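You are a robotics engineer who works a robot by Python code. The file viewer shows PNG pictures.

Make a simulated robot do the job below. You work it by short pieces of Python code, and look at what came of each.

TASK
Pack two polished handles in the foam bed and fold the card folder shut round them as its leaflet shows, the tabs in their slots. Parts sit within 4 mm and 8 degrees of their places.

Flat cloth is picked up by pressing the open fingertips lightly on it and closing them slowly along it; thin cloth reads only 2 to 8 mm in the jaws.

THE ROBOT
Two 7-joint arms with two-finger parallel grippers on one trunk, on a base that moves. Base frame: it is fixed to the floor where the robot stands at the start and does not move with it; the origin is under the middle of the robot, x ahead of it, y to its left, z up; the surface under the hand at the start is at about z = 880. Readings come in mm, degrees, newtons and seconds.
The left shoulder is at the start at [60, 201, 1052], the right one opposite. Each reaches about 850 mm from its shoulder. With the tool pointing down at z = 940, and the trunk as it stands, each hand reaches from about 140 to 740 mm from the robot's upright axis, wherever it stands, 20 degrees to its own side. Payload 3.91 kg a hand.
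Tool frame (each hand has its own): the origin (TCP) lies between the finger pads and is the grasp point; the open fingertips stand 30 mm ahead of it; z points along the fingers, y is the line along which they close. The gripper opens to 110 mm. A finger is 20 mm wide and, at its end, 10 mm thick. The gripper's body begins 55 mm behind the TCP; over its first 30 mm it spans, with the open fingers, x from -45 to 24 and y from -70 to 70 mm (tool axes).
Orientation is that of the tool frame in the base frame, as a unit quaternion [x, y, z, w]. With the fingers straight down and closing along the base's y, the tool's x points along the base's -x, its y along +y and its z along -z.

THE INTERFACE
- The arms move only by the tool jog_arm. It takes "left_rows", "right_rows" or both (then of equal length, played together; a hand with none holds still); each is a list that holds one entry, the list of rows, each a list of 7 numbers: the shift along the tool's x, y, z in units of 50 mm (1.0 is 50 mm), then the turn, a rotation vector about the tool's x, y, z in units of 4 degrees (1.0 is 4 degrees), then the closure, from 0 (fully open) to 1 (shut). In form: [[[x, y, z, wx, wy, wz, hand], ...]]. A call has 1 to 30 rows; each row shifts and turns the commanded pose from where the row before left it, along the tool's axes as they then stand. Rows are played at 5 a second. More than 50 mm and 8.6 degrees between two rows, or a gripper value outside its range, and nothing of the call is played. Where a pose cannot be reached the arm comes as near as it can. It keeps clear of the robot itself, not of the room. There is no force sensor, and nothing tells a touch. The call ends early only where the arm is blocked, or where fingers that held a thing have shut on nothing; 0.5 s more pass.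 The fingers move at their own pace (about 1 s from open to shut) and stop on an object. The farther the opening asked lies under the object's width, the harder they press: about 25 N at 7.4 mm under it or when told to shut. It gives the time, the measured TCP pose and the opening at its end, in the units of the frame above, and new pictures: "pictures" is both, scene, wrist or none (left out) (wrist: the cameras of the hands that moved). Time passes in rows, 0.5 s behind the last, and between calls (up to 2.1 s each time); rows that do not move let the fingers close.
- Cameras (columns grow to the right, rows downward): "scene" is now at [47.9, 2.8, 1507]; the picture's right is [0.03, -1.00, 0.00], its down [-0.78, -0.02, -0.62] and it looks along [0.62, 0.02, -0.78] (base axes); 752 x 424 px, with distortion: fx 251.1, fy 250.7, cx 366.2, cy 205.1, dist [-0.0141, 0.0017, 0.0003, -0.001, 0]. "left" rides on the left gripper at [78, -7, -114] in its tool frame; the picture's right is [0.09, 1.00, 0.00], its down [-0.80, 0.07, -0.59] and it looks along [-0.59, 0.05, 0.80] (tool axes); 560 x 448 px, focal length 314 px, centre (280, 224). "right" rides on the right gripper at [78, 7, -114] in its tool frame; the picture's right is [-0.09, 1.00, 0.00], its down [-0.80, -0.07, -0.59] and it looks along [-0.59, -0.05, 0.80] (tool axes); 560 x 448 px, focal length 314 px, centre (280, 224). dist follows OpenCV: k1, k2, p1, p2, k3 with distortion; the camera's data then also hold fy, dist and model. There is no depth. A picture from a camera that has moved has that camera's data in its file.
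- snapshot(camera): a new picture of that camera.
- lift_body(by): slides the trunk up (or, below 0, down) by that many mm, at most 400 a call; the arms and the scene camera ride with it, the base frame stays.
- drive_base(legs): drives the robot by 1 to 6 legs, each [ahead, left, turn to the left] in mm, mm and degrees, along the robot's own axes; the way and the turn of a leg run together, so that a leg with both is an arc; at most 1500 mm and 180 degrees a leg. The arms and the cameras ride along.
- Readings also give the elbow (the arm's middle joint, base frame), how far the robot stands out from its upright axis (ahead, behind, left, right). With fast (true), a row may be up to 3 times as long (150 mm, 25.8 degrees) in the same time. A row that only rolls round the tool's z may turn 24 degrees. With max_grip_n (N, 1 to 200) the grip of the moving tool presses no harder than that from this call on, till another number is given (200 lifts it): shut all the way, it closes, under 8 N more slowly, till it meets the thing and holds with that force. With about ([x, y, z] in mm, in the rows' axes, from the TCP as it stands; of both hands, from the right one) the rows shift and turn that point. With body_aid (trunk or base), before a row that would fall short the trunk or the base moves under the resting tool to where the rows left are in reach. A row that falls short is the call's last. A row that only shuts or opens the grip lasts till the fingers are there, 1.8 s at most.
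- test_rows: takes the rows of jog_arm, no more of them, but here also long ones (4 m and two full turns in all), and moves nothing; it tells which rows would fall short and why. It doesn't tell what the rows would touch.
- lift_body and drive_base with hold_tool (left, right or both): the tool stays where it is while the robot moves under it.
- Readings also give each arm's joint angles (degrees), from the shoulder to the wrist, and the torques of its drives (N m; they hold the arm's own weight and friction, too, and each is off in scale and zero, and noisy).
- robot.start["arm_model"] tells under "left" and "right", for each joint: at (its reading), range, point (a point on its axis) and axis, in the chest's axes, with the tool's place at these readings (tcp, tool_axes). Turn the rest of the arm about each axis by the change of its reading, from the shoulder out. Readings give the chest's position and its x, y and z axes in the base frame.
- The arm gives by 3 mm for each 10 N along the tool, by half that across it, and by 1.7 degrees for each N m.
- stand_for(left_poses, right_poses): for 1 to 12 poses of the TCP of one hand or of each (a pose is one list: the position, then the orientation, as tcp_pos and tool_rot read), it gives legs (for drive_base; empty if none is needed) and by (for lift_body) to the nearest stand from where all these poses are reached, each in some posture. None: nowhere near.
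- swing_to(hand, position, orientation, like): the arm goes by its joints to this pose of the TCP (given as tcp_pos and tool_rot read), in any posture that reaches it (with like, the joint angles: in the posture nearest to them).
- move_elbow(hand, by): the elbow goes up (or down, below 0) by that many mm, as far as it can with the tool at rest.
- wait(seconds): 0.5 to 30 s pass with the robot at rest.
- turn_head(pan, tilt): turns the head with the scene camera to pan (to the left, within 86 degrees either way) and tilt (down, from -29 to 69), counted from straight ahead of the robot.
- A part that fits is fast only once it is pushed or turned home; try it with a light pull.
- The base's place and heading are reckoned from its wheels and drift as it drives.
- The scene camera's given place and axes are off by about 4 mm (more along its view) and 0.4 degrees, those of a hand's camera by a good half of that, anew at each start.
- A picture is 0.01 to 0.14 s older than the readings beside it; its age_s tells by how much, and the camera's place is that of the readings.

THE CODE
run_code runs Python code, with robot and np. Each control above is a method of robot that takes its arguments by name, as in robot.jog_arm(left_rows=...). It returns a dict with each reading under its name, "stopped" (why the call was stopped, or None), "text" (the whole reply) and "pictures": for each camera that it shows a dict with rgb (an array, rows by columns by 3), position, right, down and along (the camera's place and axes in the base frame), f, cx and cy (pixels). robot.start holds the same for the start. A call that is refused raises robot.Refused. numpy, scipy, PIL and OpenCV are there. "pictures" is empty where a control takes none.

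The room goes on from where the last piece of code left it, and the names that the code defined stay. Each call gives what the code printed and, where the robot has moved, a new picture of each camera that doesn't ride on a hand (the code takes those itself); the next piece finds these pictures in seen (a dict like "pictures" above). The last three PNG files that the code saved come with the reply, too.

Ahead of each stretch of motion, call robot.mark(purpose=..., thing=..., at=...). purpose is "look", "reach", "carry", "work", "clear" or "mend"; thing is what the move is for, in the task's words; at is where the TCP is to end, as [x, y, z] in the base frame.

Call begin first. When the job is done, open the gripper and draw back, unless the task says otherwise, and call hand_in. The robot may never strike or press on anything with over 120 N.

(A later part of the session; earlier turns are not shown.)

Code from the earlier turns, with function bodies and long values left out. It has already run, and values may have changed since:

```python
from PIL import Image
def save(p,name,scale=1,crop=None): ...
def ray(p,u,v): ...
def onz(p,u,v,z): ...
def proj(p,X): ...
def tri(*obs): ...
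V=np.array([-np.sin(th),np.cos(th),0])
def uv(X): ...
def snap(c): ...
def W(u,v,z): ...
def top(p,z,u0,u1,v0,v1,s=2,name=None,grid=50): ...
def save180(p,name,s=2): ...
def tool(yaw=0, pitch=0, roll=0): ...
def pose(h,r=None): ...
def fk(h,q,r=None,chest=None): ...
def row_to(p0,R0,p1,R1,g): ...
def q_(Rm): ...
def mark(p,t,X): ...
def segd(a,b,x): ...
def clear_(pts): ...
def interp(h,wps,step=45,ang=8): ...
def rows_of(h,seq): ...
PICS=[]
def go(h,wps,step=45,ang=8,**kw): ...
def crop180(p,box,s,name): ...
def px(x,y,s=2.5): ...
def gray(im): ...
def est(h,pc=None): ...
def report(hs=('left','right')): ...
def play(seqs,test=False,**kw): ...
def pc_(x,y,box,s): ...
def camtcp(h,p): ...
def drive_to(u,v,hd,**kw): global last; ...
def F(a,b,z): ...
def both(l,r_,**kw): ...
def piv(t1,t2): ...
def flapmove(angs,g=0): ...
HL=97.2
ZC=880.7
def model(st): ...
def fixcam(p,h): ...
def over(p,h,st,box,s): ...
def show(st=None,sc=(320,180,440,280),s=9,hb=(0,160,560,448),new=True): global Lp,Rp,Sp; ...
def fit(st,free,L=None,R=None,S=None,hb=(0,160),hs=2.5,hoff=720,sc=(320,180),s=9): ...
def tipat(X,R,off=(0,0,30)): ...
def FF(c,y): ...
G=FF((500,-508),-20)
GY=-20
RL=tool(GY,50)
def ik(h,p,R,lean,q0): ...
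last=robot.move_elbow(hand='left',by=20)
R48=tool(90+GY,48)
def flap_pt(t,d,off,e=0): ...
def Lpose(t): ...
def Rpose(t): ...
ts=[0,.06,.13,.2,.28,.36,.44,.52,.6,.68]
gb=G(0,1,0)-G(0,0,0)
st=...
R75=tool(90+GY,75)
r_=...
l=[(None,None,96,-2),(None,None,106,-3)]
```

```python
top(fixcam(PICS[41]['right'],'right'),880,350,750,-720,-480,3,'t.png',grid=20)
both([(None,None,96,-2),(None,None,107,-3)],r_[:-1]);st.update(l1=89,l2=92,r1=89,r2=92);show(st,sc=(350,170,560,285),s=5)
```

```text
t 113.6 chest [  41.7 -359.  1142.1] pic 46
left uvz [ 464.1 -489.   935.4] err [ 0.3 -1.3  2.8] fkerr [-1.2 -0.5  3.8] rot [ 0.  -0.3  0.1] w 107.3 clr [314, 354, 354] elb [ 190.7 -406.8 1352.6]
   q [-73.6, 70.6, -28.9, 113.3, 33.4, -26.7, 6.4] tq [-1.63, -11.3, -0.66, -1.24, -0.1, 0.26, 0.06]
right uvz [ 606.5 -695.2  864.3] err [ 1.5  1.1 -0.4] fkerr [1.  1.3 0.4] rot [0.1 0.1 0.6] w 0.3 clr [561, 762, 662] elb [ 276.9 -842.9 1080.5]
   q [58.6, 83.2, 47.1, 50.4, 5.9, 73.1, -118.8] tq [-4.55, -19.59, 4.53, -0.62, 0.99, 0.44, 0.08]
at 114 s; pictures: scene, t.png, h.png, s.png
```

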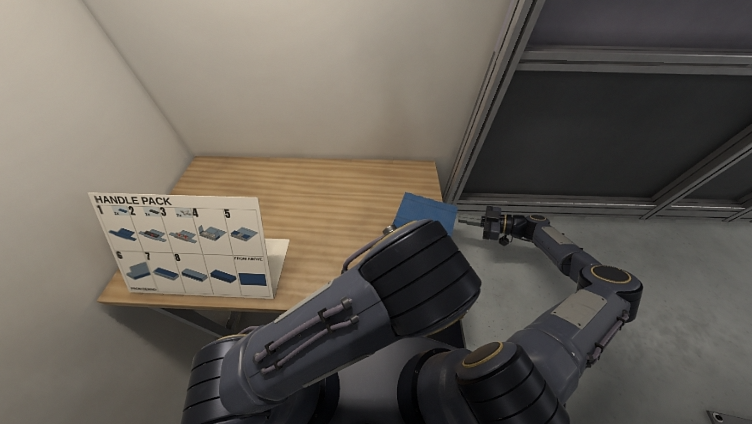

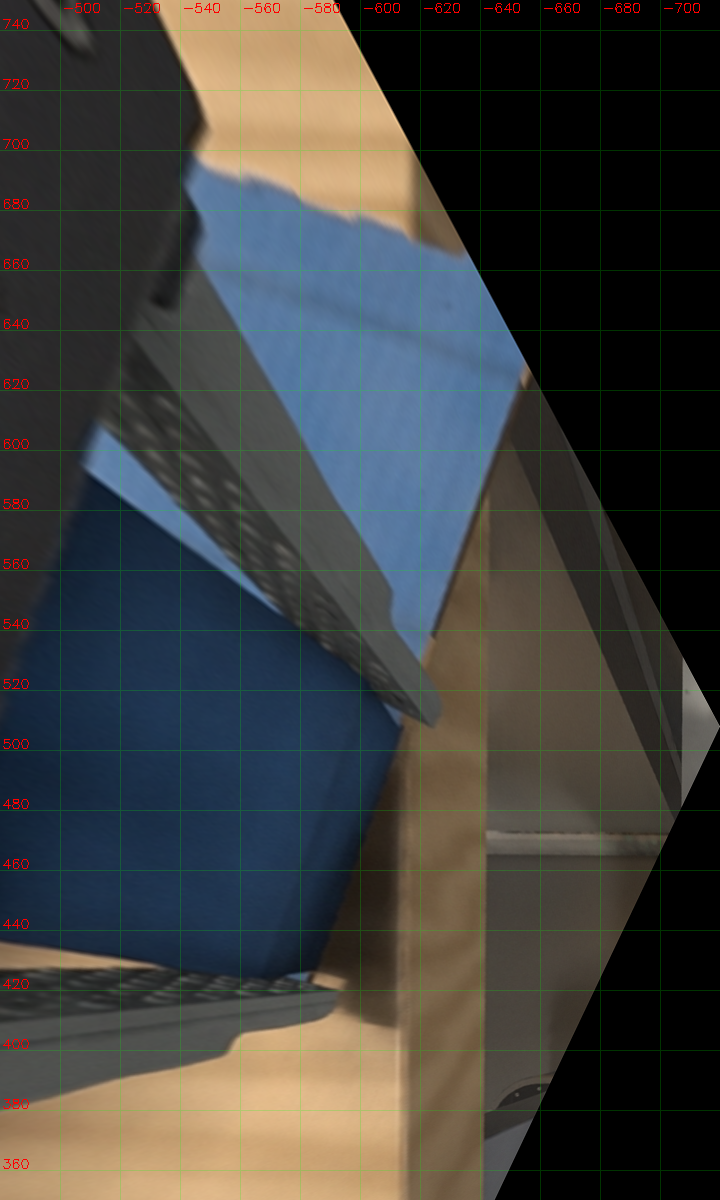

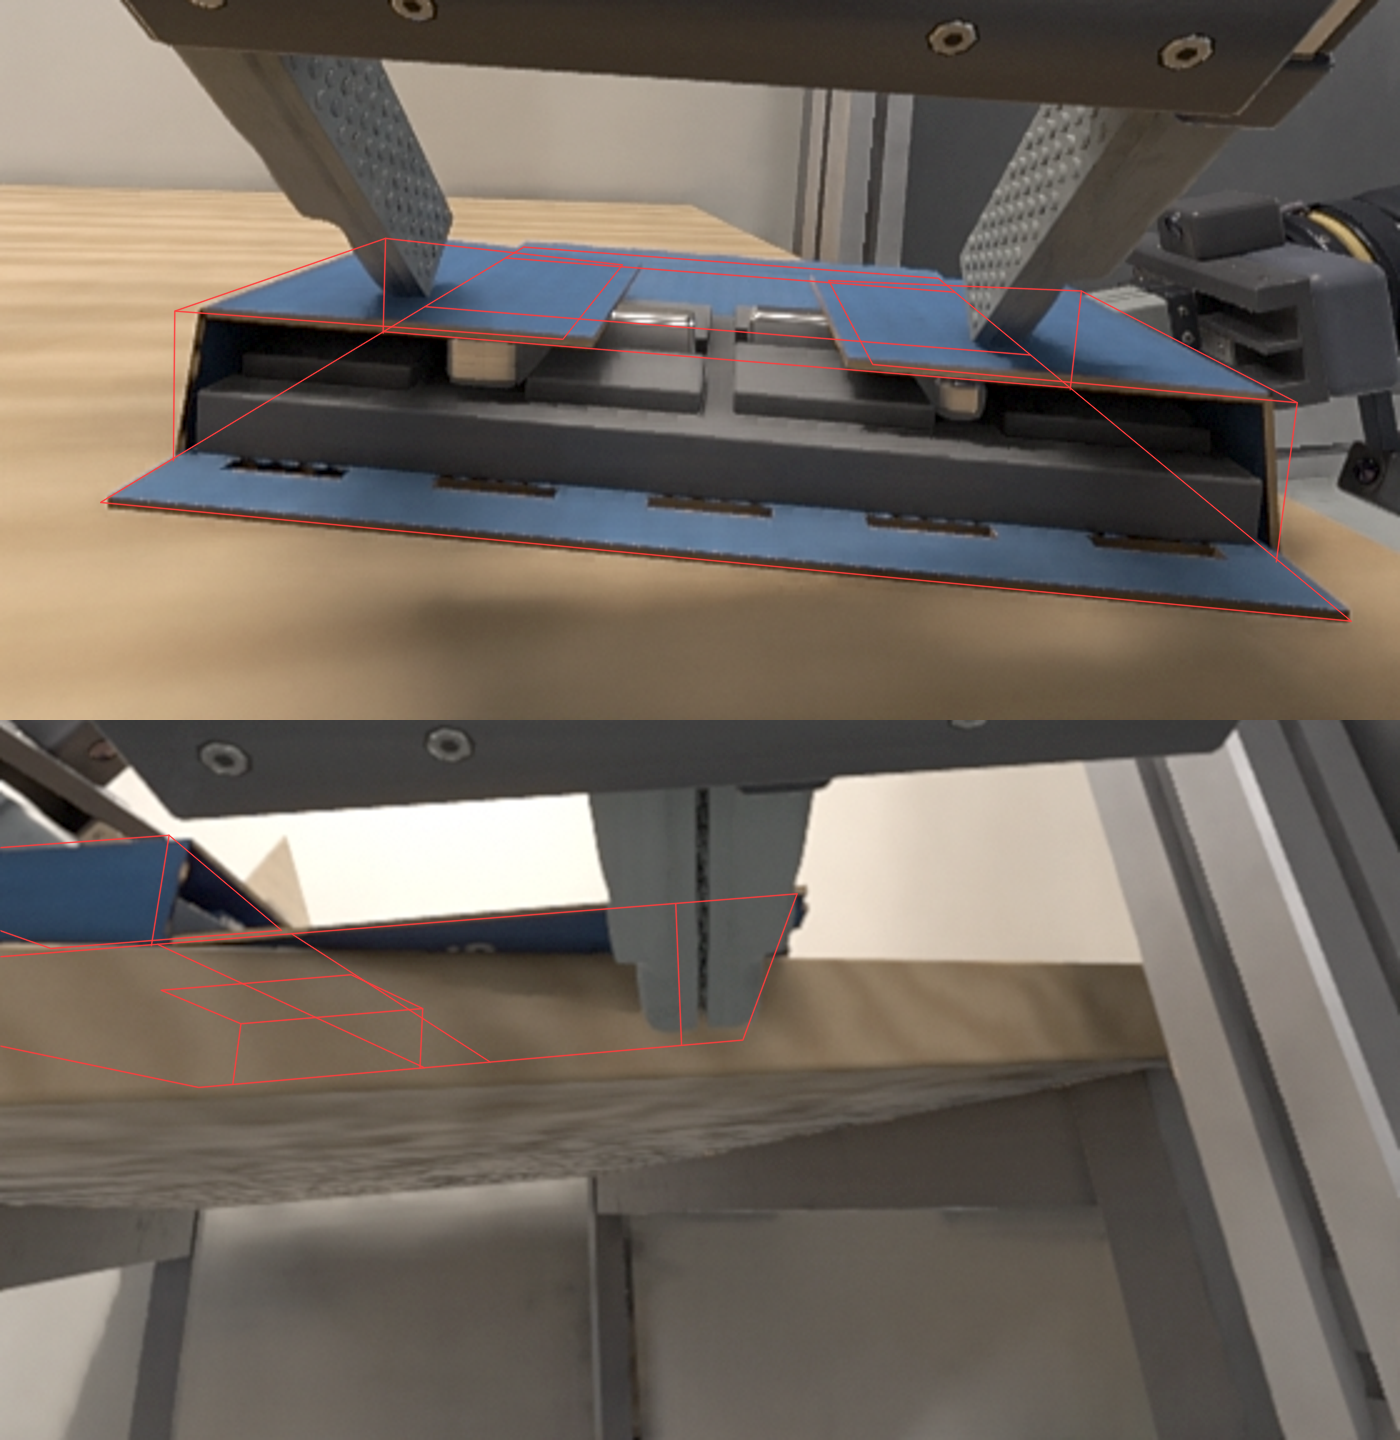

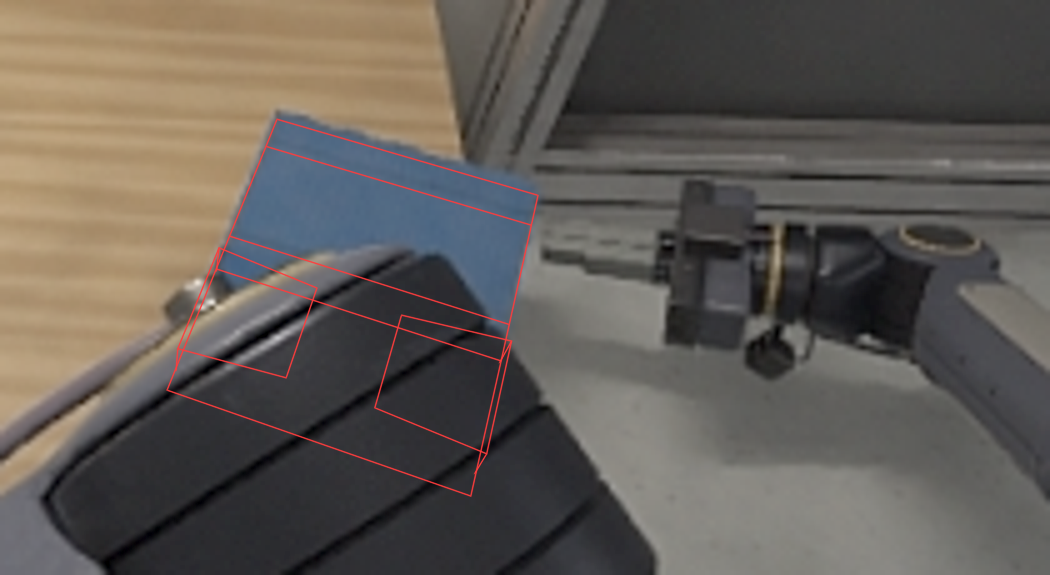

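```python
G=FF((499.3,-507.7),-20)
def bar(t1,t2,d=80,b=-77):
    a1=np.radians(t1);ph=np.radians(t1+t2);up=t1+t2>90
    dd=d-25 if up else d
    a=43.8+30*np.cos(a1)+dd*np.cos(ph)+.7*np.sin(ph)+10;z=ZC+30*np.sin(a1)+dd*np.sin(ph)-.7*np.cos(ph)+(9.2 if up else -15.8)
    return tipat(G(a,b,z),R75)
go('right',[(tipat(G(162,-77,858),R75),R75,0,-3)])
mark('work','back wall and lid of the card folder',bar(90,30))
go('right',[(bar(t,min(32,.73*t),79),R75,0,-1) for t in (0,4,9,14,20,26,32,38,44,51,58)])
st.update(l1=98.4,l2=83,r1=99.4,r2=82,b1=58,b2=32);show(st,sc=(350,170,560,285),s=5)
```

```text
t 114.6 chest [  41.7 -358.9 1142.1] pic 47
right uvz [ 615.  -660.7  866.7] err [-0.2  2.   0.9] fkerr [0.  1.6 2. ] rot [-0.   0.2  0.5] w 0.3 clr [561, 752, 635] elb [ 283.3 -839.6 1084.2]
   q [57.3, 82.8, 47.4, 55.3, 6.3, 67.2, -118.3] tq [-4.41, -19.25, 4.88, -0.32, 0.96, 0.45, 0.04]
t 117.2 chest [  41.3 -359.  1142. ] pic 48
right uvz [ 528.7 -630.1  976.9] err [-0.5  1.3 -0.2] fkerr [-1.2  0.8  0.6] rot [-0.1  0.1  0.2] w 0.1 clr [561, 730, 561] elb [ 198.5 -881.3 1186.3]
   q [71.3, 63.2, 53.6, 91.0, 11.0, 53.8, -116.1] tq [-3.66, -16.55, 6.03, -0.35, 0.94, 0.89, 0.07]
at 117 s; pictures: scene, h.png, s.png
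```

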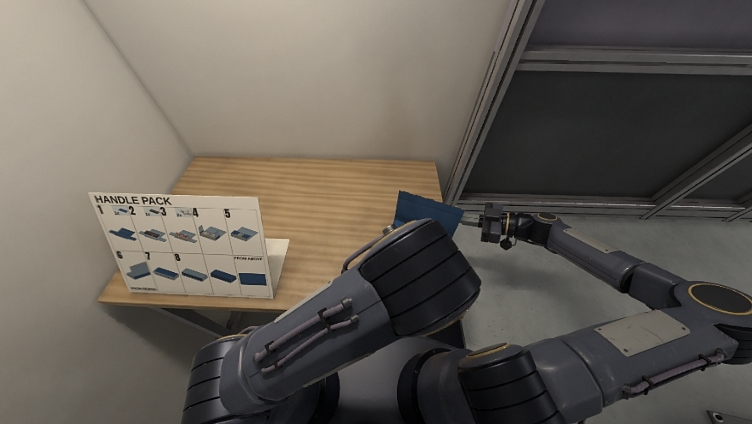

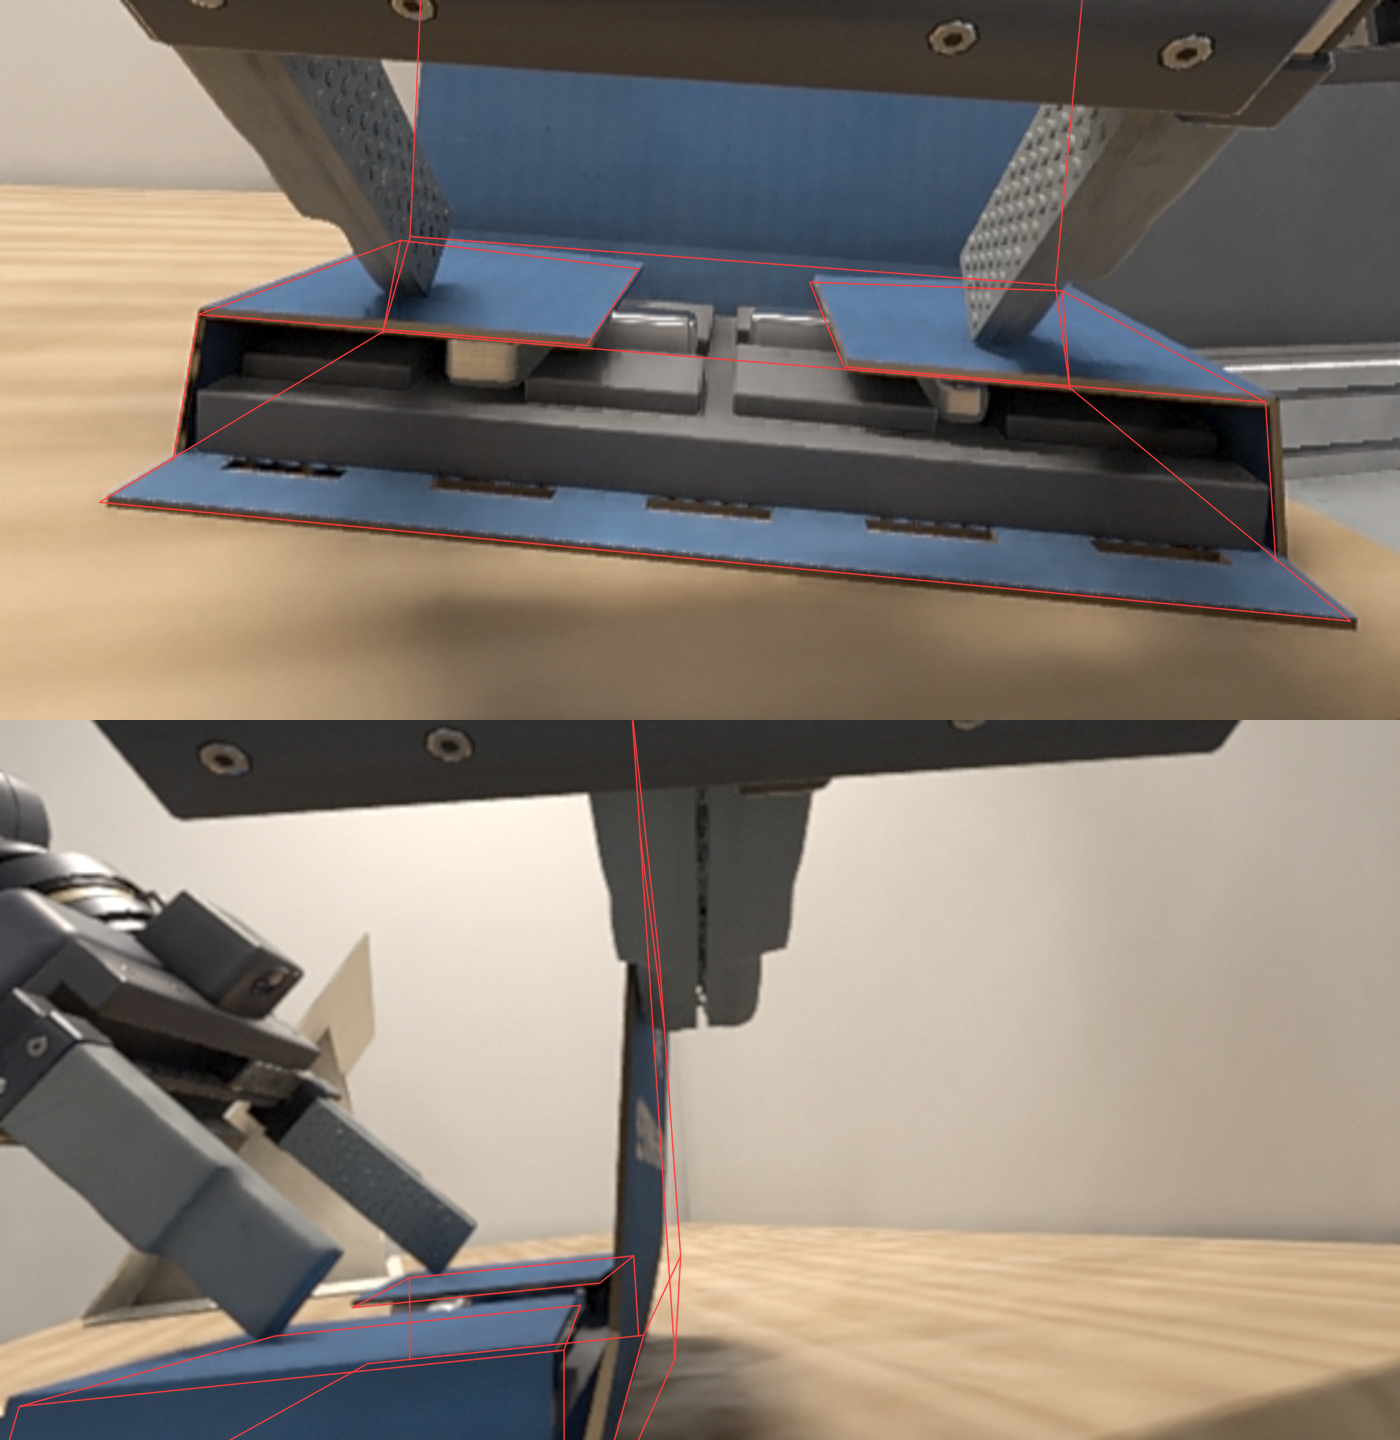

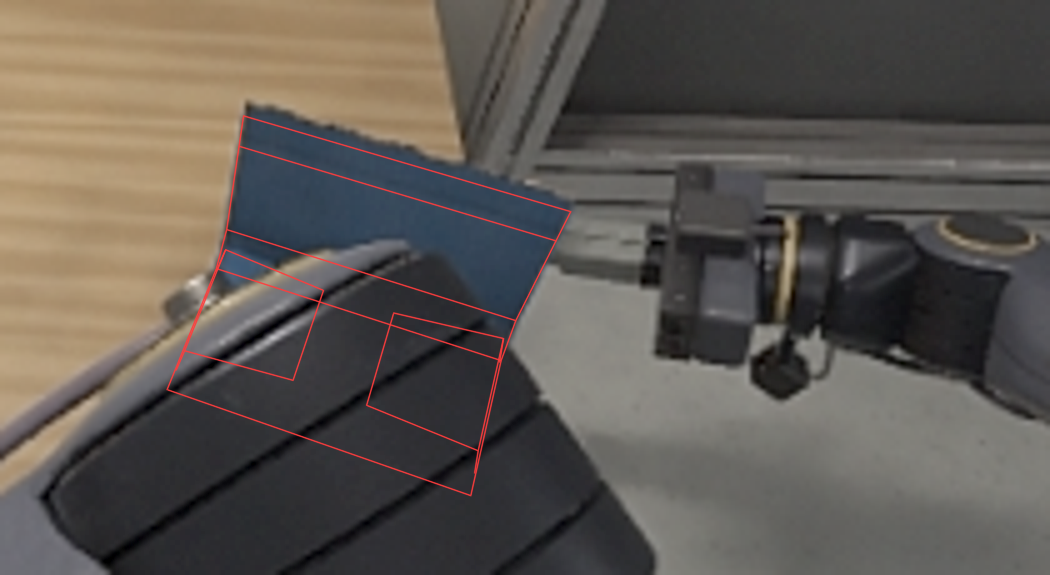

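```python
def bar2(t1,t2,d,b=-76):
    a1=np.radians(t1);ph=np.radians(t1+t2)
    a=43.8+30*np.cos(a1)+d*np.cos(ph)+.7*np.sin(ph)+9;z=ZC+30*np.sin(a1)+d*np.sin(ph)-.7*np.cos(ph)+9.2
    return tipat(G(a,b,z),R75)
mark('work','lid of the card folder',bar2(90,55,72))
l=[(tipat(G(-18,6.7,911),RL),RL,107,-1)]
r_=[(bar2(*x),R75,0,-1) for x in ((79,8,58),(84,8,68),(89,9,72),(90,16,72),(90,23,72),(90,30,72))]
both(l,r_);st.update(b1=90,b2=30);show(st,sc=(350,170,560,285),s=5)
```

```text
t 118.8 chest [  41.1 -359.  1142.1] pic 49
left uvz [ 463.1 -489.6  935.4] err [ 0.  -2.2  5.1] fkerr [-0.8 -1.4  5.3] rot [-0.2 -0.6  0. ] w 107.1 clr [315, 354, 354] elb [ 190.2 -407.9 1351.3]
   q [-73.6, 70.9, -28.8, 113.2, 33.5, -27.1, 6.5] tq [-1.3, -9.67, -0.25, -0.15, 0.02, 1.08, 0.08]
right uvz [ 478.9 -610.9  991.3] err [-0.9  1.4  1. ] fkerr [-1.5  1.4  1.6] rot [-0.1  0.1  0. ] w 0.0 clr [561, 707, 531] elb [ 159.4 -887.2 1206.8]
   q [78.5, 59.1, 56.3, 103.8, 12.2, 48.5, -118.6] tq [-2.4, -15.25, 5.02, 0.92, 0.49, 1.13, 0.15]
at 119 s; pictures: scene, h.png, s.png
```

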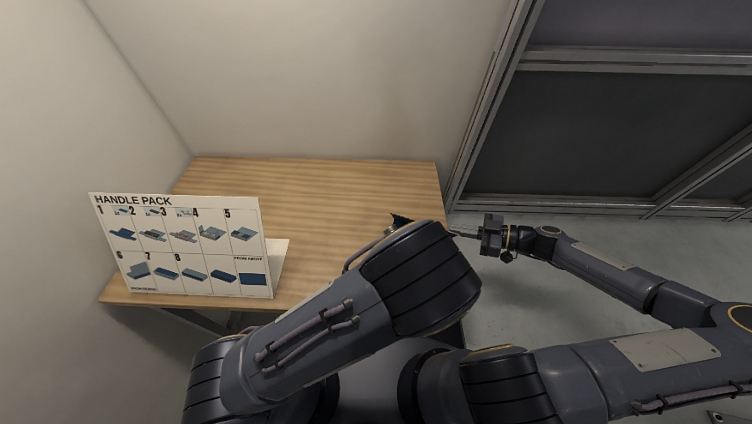

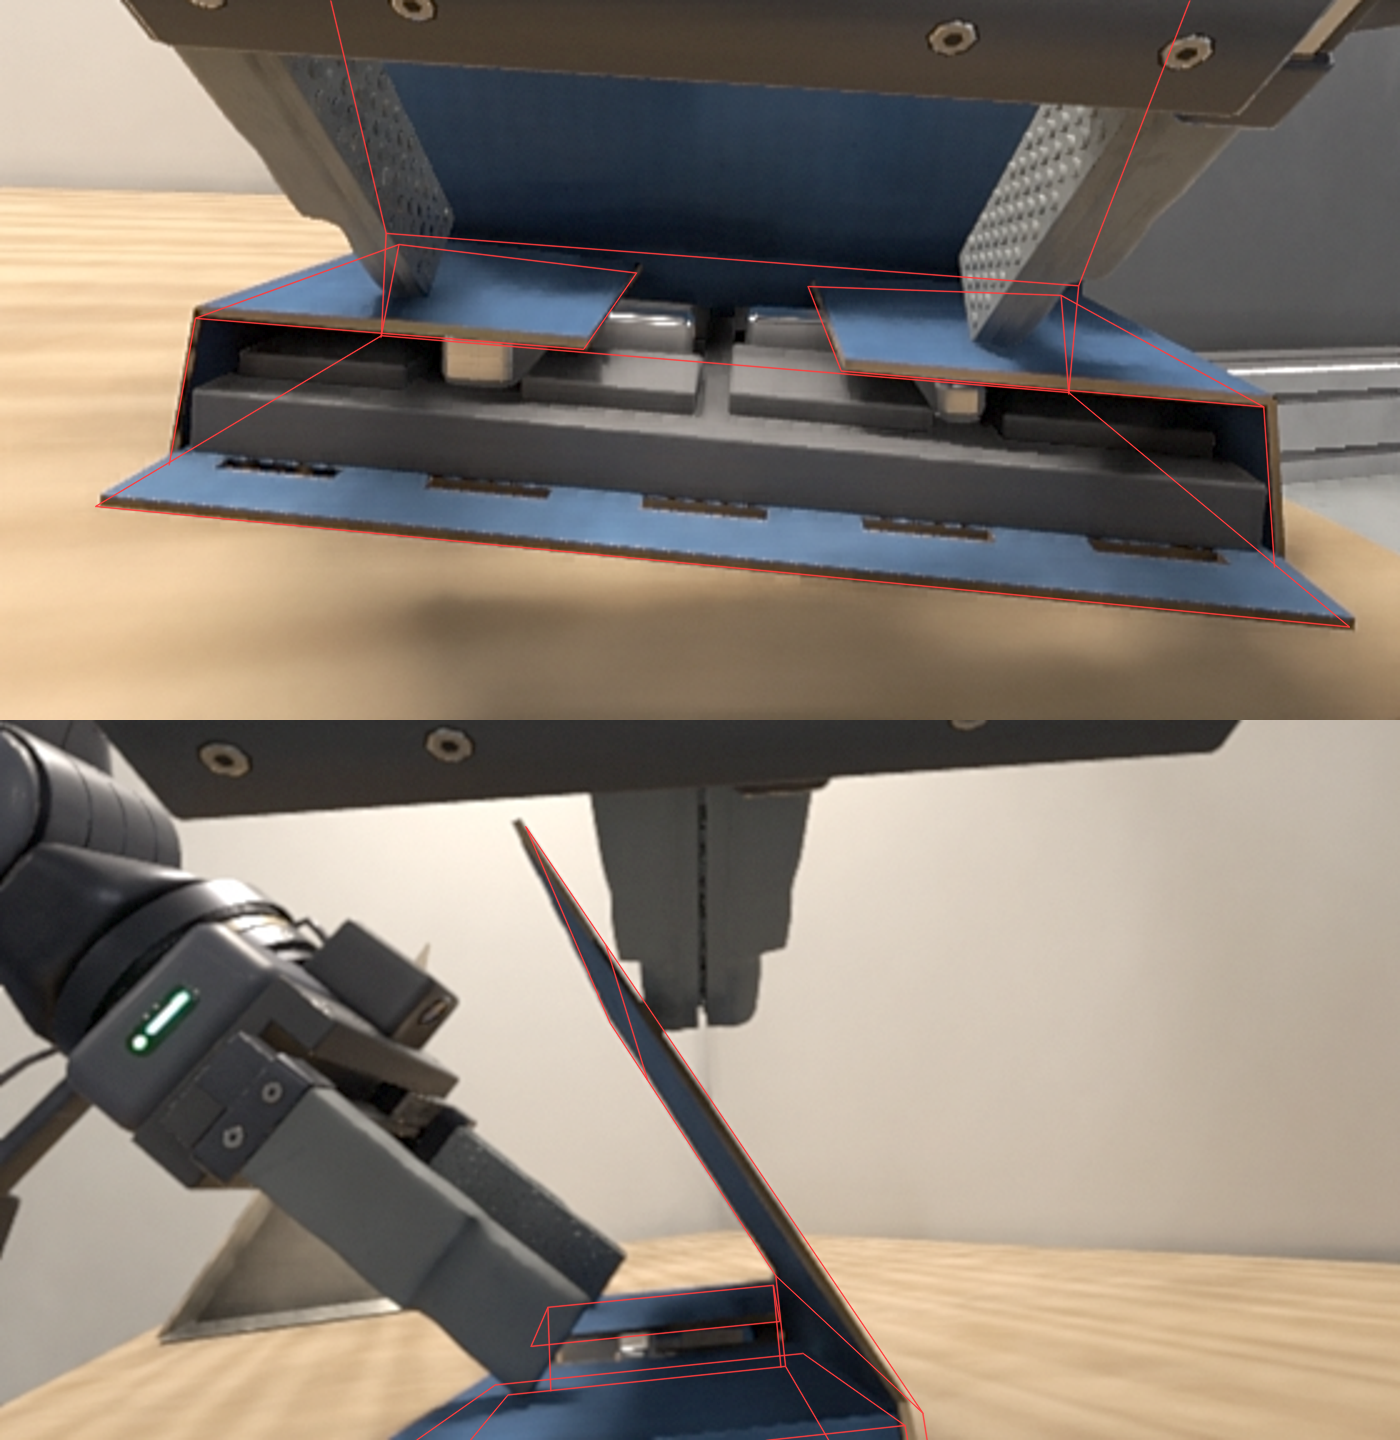

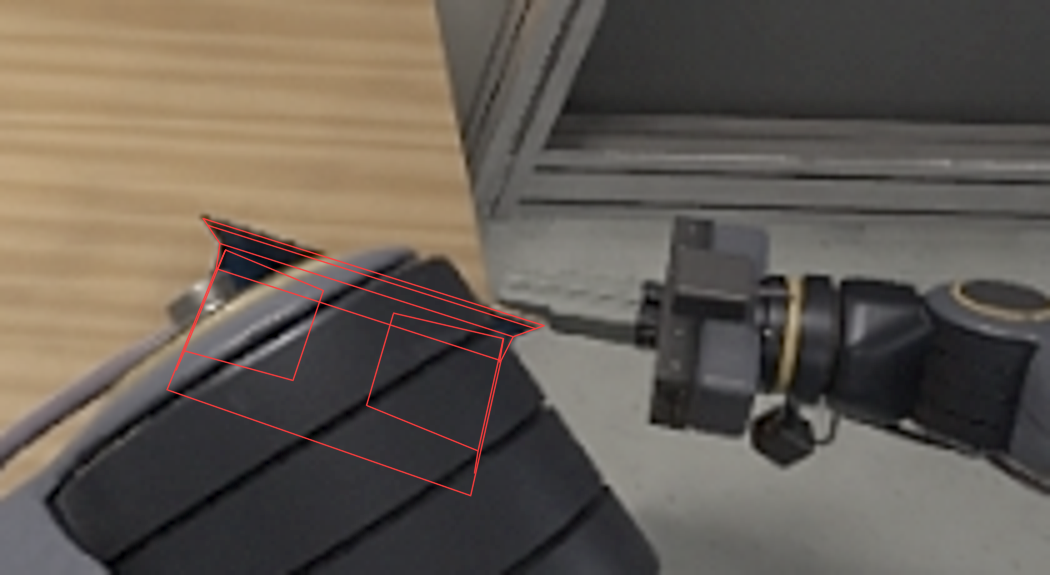

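```python
go('right',[(bar2(91,t,72),R75,0,-1) for t in (36,43,50,56)])
show(st);Image.open('h.png').save('h0.png')
mark('clear','side flaps of the card folder',tipat(G(-48,0,917),RL))
go('left',[(tipat(G(-19,6.2,916),RL),RL,107,-1),(tipat(G(-23,5.5,921.5),RL),RL,107,-2),(tipat(G(-48,2,920),RL),RL,100,-3),(tipat(G(-50,1.5,913),RL),RL,14,-3)])
st.update(b1=91,b2=56)
```

```text
t 120.0 chest [  40.9 -358.7 1142.2] pic 50
right uvz [ 456.2 -602.4  968.4] err [0.1 1.3 0.9] fkerr [-0.8  1.1  1.4] rot [0.2 0.1 0.3] w 0.5 clr [561, 699, 520] elb [ 147.9 -891.3 1192.3]
   q [81.0, 61.5, 54.7, 107.1, 10.6, 46.3, -121.7] tq [-2.32, -14.23, 4.21, 0.09, 0.26, 0.2, 0.06]
t 122.4 chest [  40.8 -359.8 1142.5] pic 51
left uvz [ 430.9 -482.3  932.4] err [-0.4 -1.   0.1] fkerr [-1.  -1.7  1.3] rot [-0.1 -0.1 -0.1] w 78.4 clr [315, 356, 356] elb [ 171.4 -411.  1356. ]
   q [-77.0, 70.3, -27.3, 117.9, 35.7, -29.6, 7.9] tq [-1.77, -14.64, -2.16, -2.14, -0.1, -0.8, -0.04]
at 122 s; pictures: scene, h.png, s.png, h0.png
```

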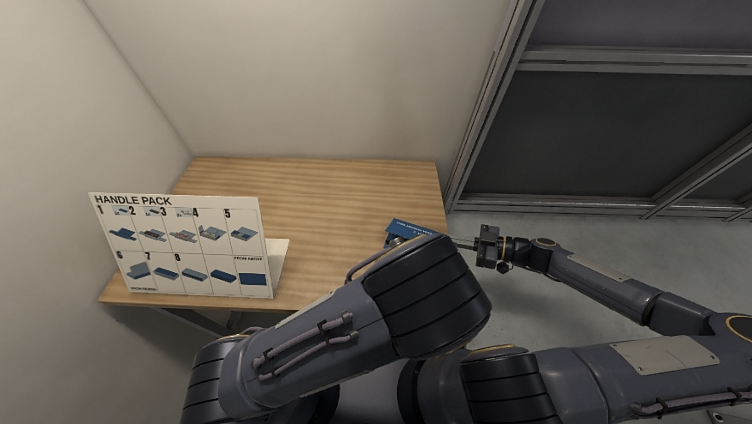

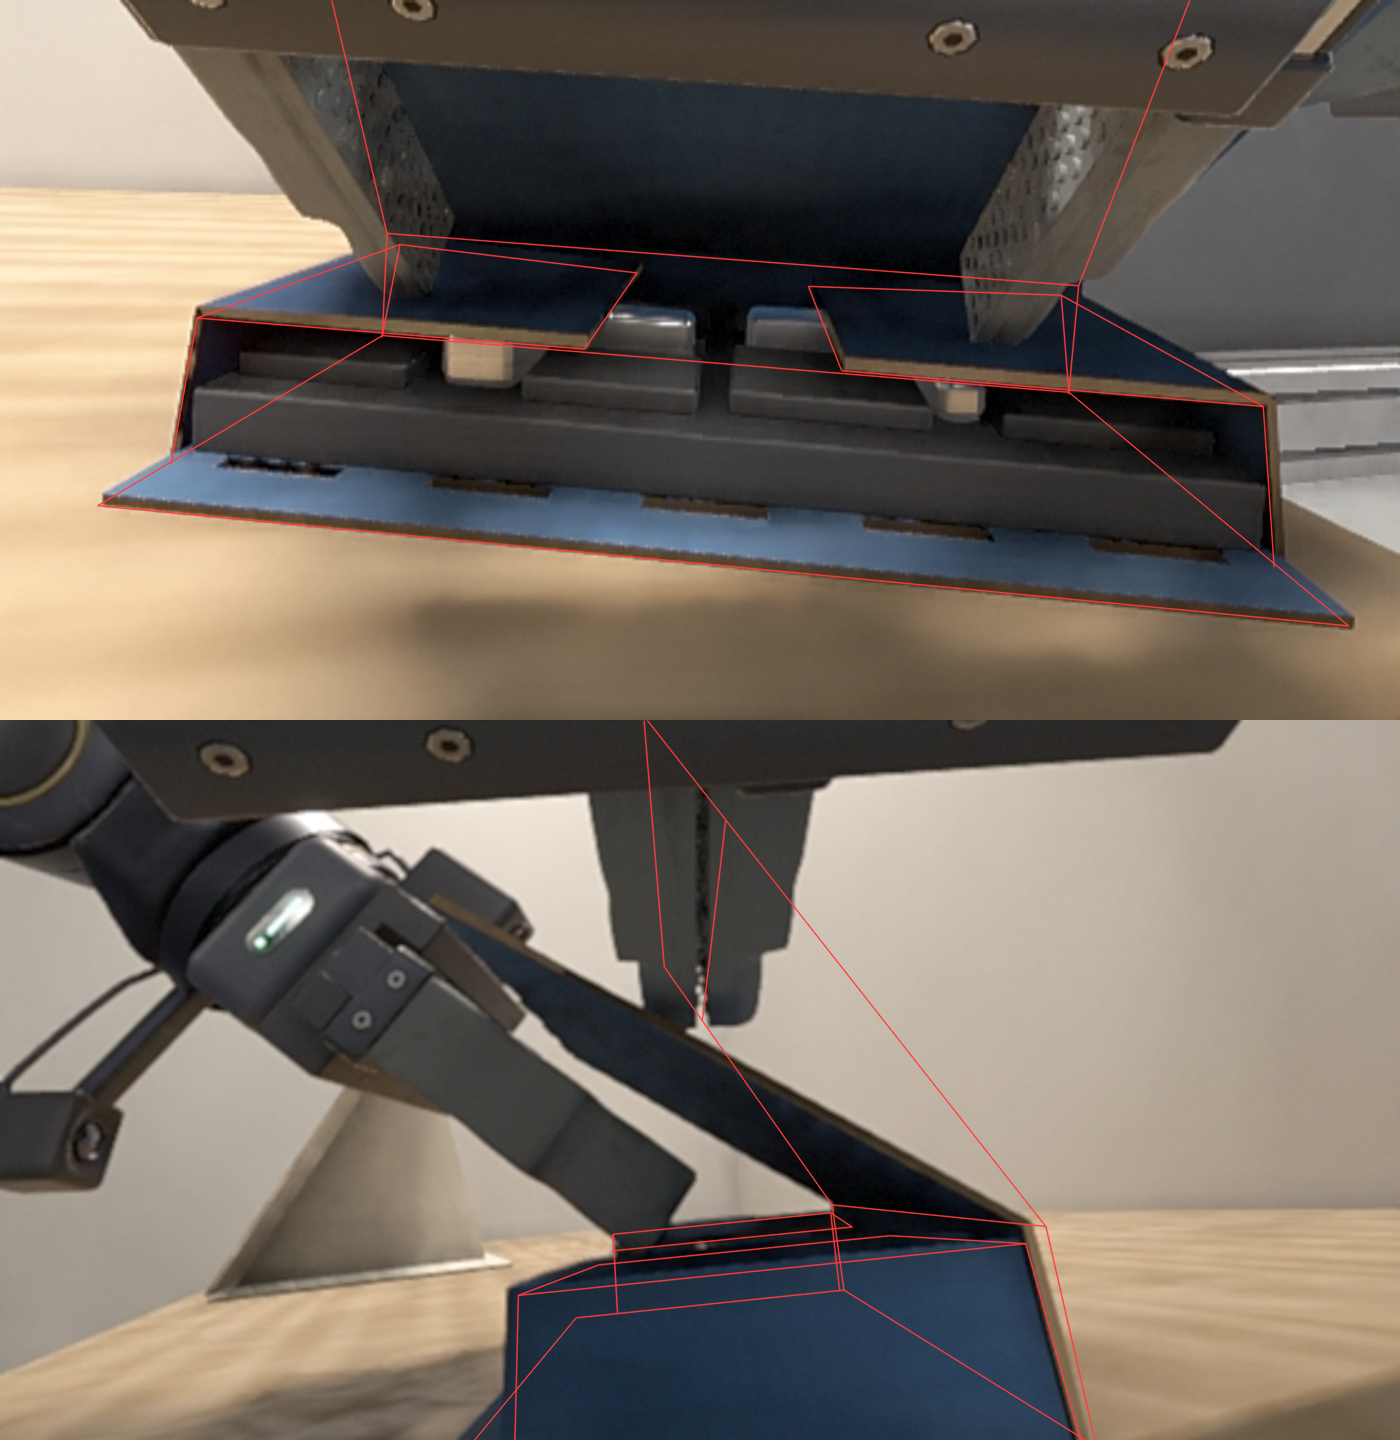

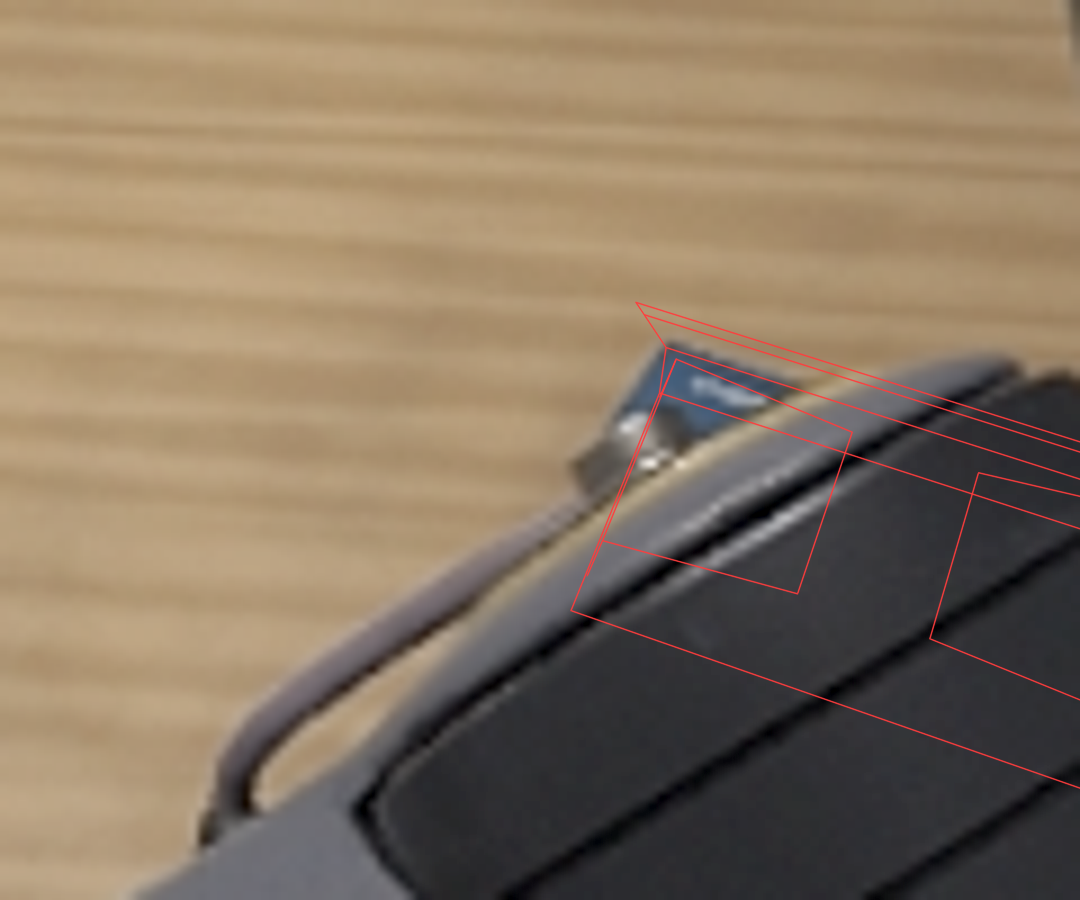

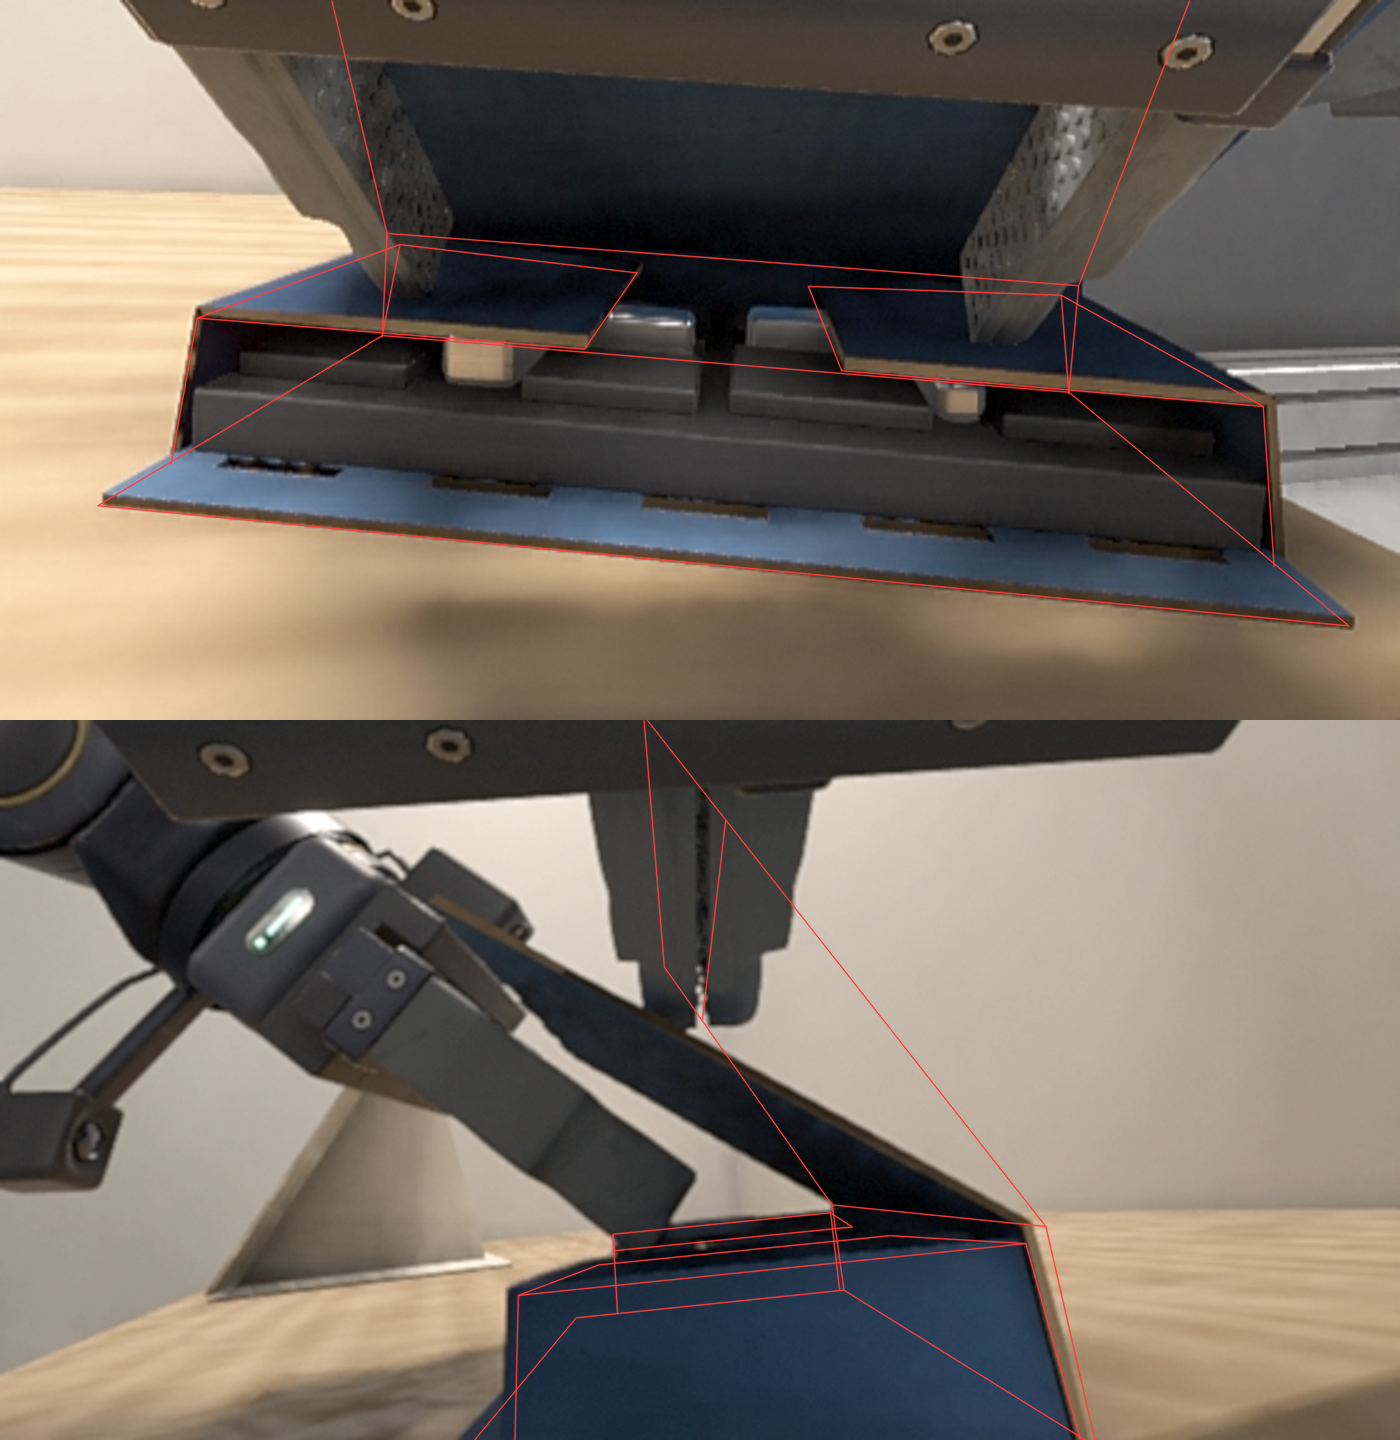

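```python
show(st,sc=(350,170,560,285),s=5)
```

```text
at 124 s; pictures: h.png, s.png
```

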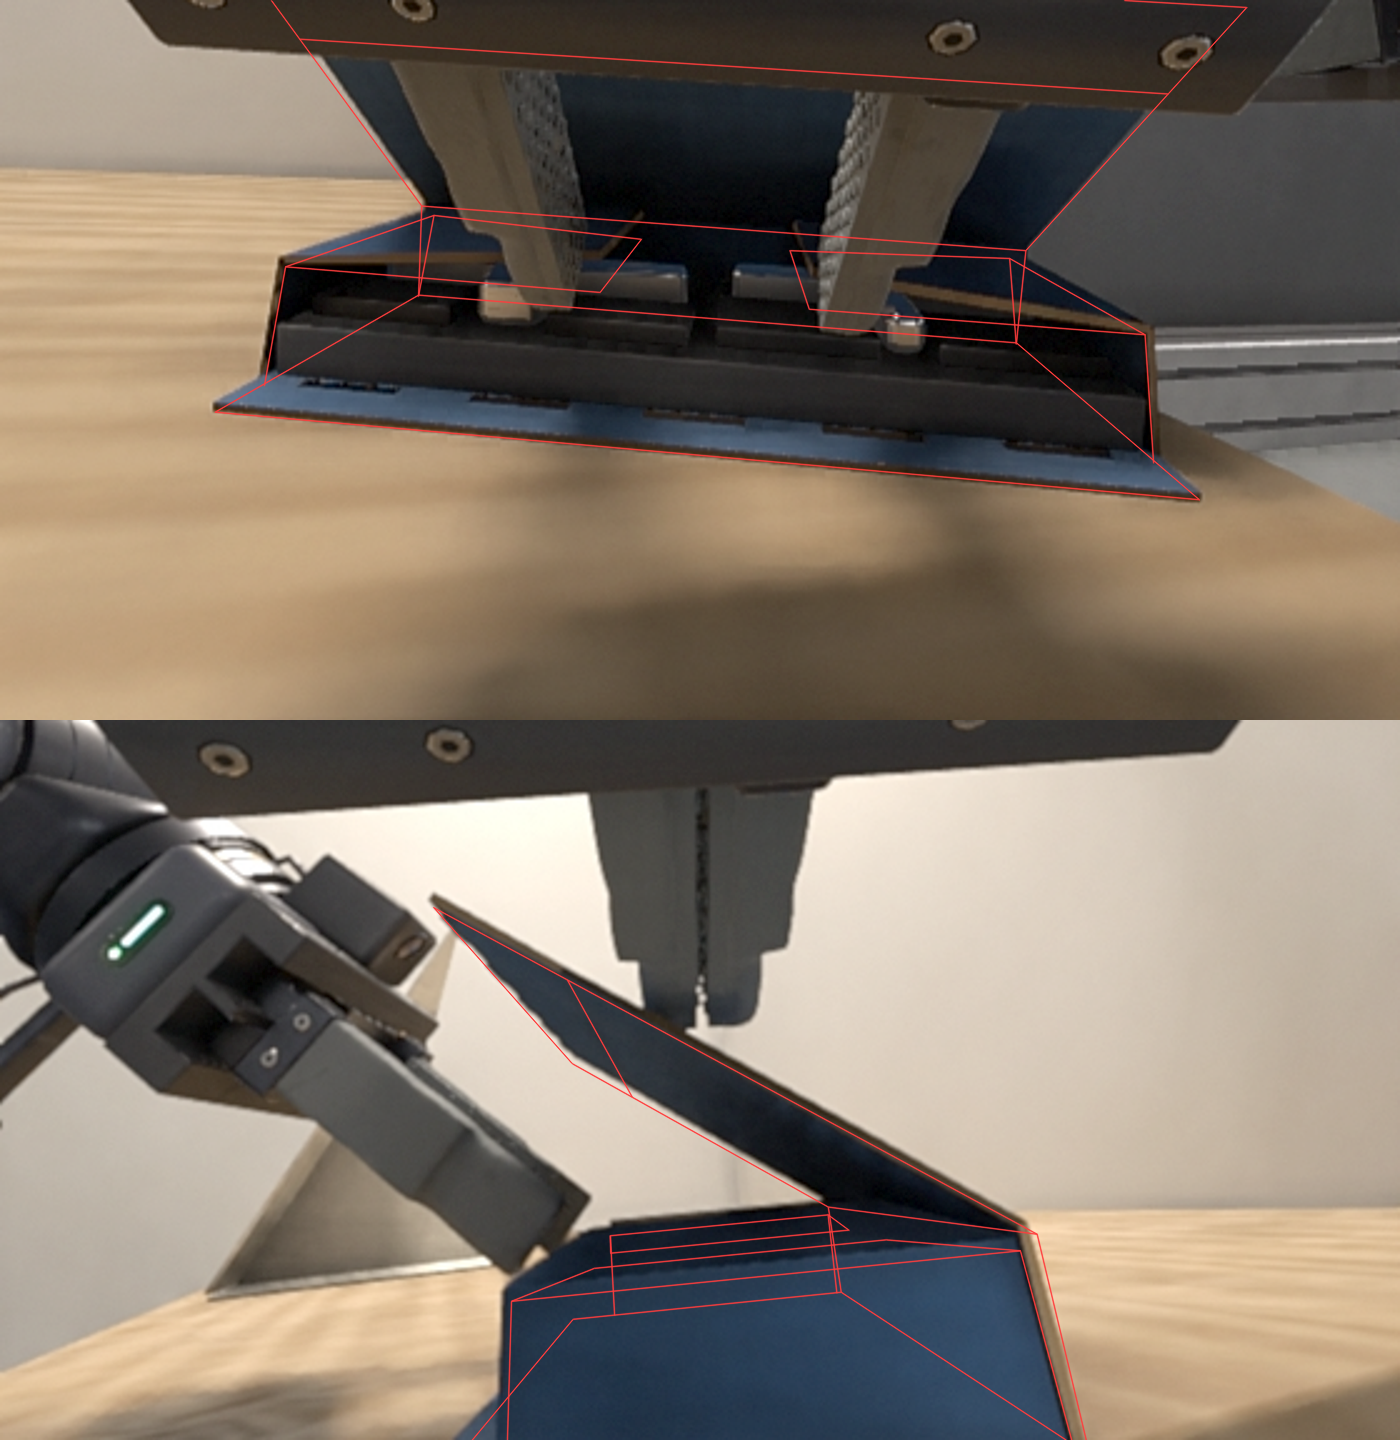

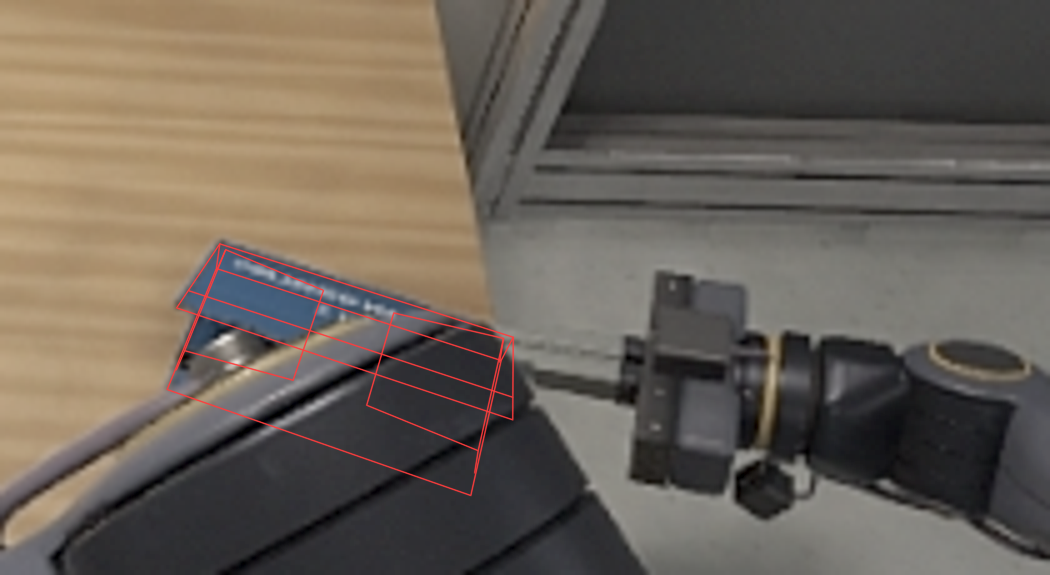

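```python
mark('work','side walls of the card folder',tipat(G(-22,0.7,912),RL))
go('left',[(None,None,12,-1)],max_grip_n=200)
if last['left_width']<18:
    go('left',[(tipat(G(-22,0.7,912),RL),RL,12,-3),(None,None,36,-1)])
st.update(l1=90,l2=84.5,r1=90,r2=84.5);show(st,sc=(350,170,560,285),s=3)
```

```text
t 124.4 chest [  40.9 -359.7 1142.5] pic 52
left uvz [ 432.3 -482.3  932.4] err [ 1.1 -1.   0.1] fkerr [-0.2 -1.7  1.7] rot [-0.1  0.2  0.1] w 11.6 clr [315, 356, 356] elb [ 172.5 -409.9 1356.8]
   q [-76.8, 70.1, -27.3, 117.8, 35.6, -29.3, 7.8] tq [-2.88, -14.44, -2.31, -2.16, 0.08, -0.77, -0.05]
t 125.7 chest [  40.9 -359.7 1142.5] pic 53
left uvz [ 457.9 -492.9  933.2] err [ 0.7 -1.2  1.9] fkerr [-0.6 -2.4  3.6] rot [0.  0.3 0.1] w 35.4 clr [315, 361, 361] elb [ 184.3 -410.9 1351.3]
   q [-74.7, 71.1, -28.8, 112.9, 35.0, -25.9, 6.1] tq [-2.74, -14.63, -2.03, -2.38, -0.04, -0.89, 0.01]
at 126 s; pictures: scene, h.png, s.png
```

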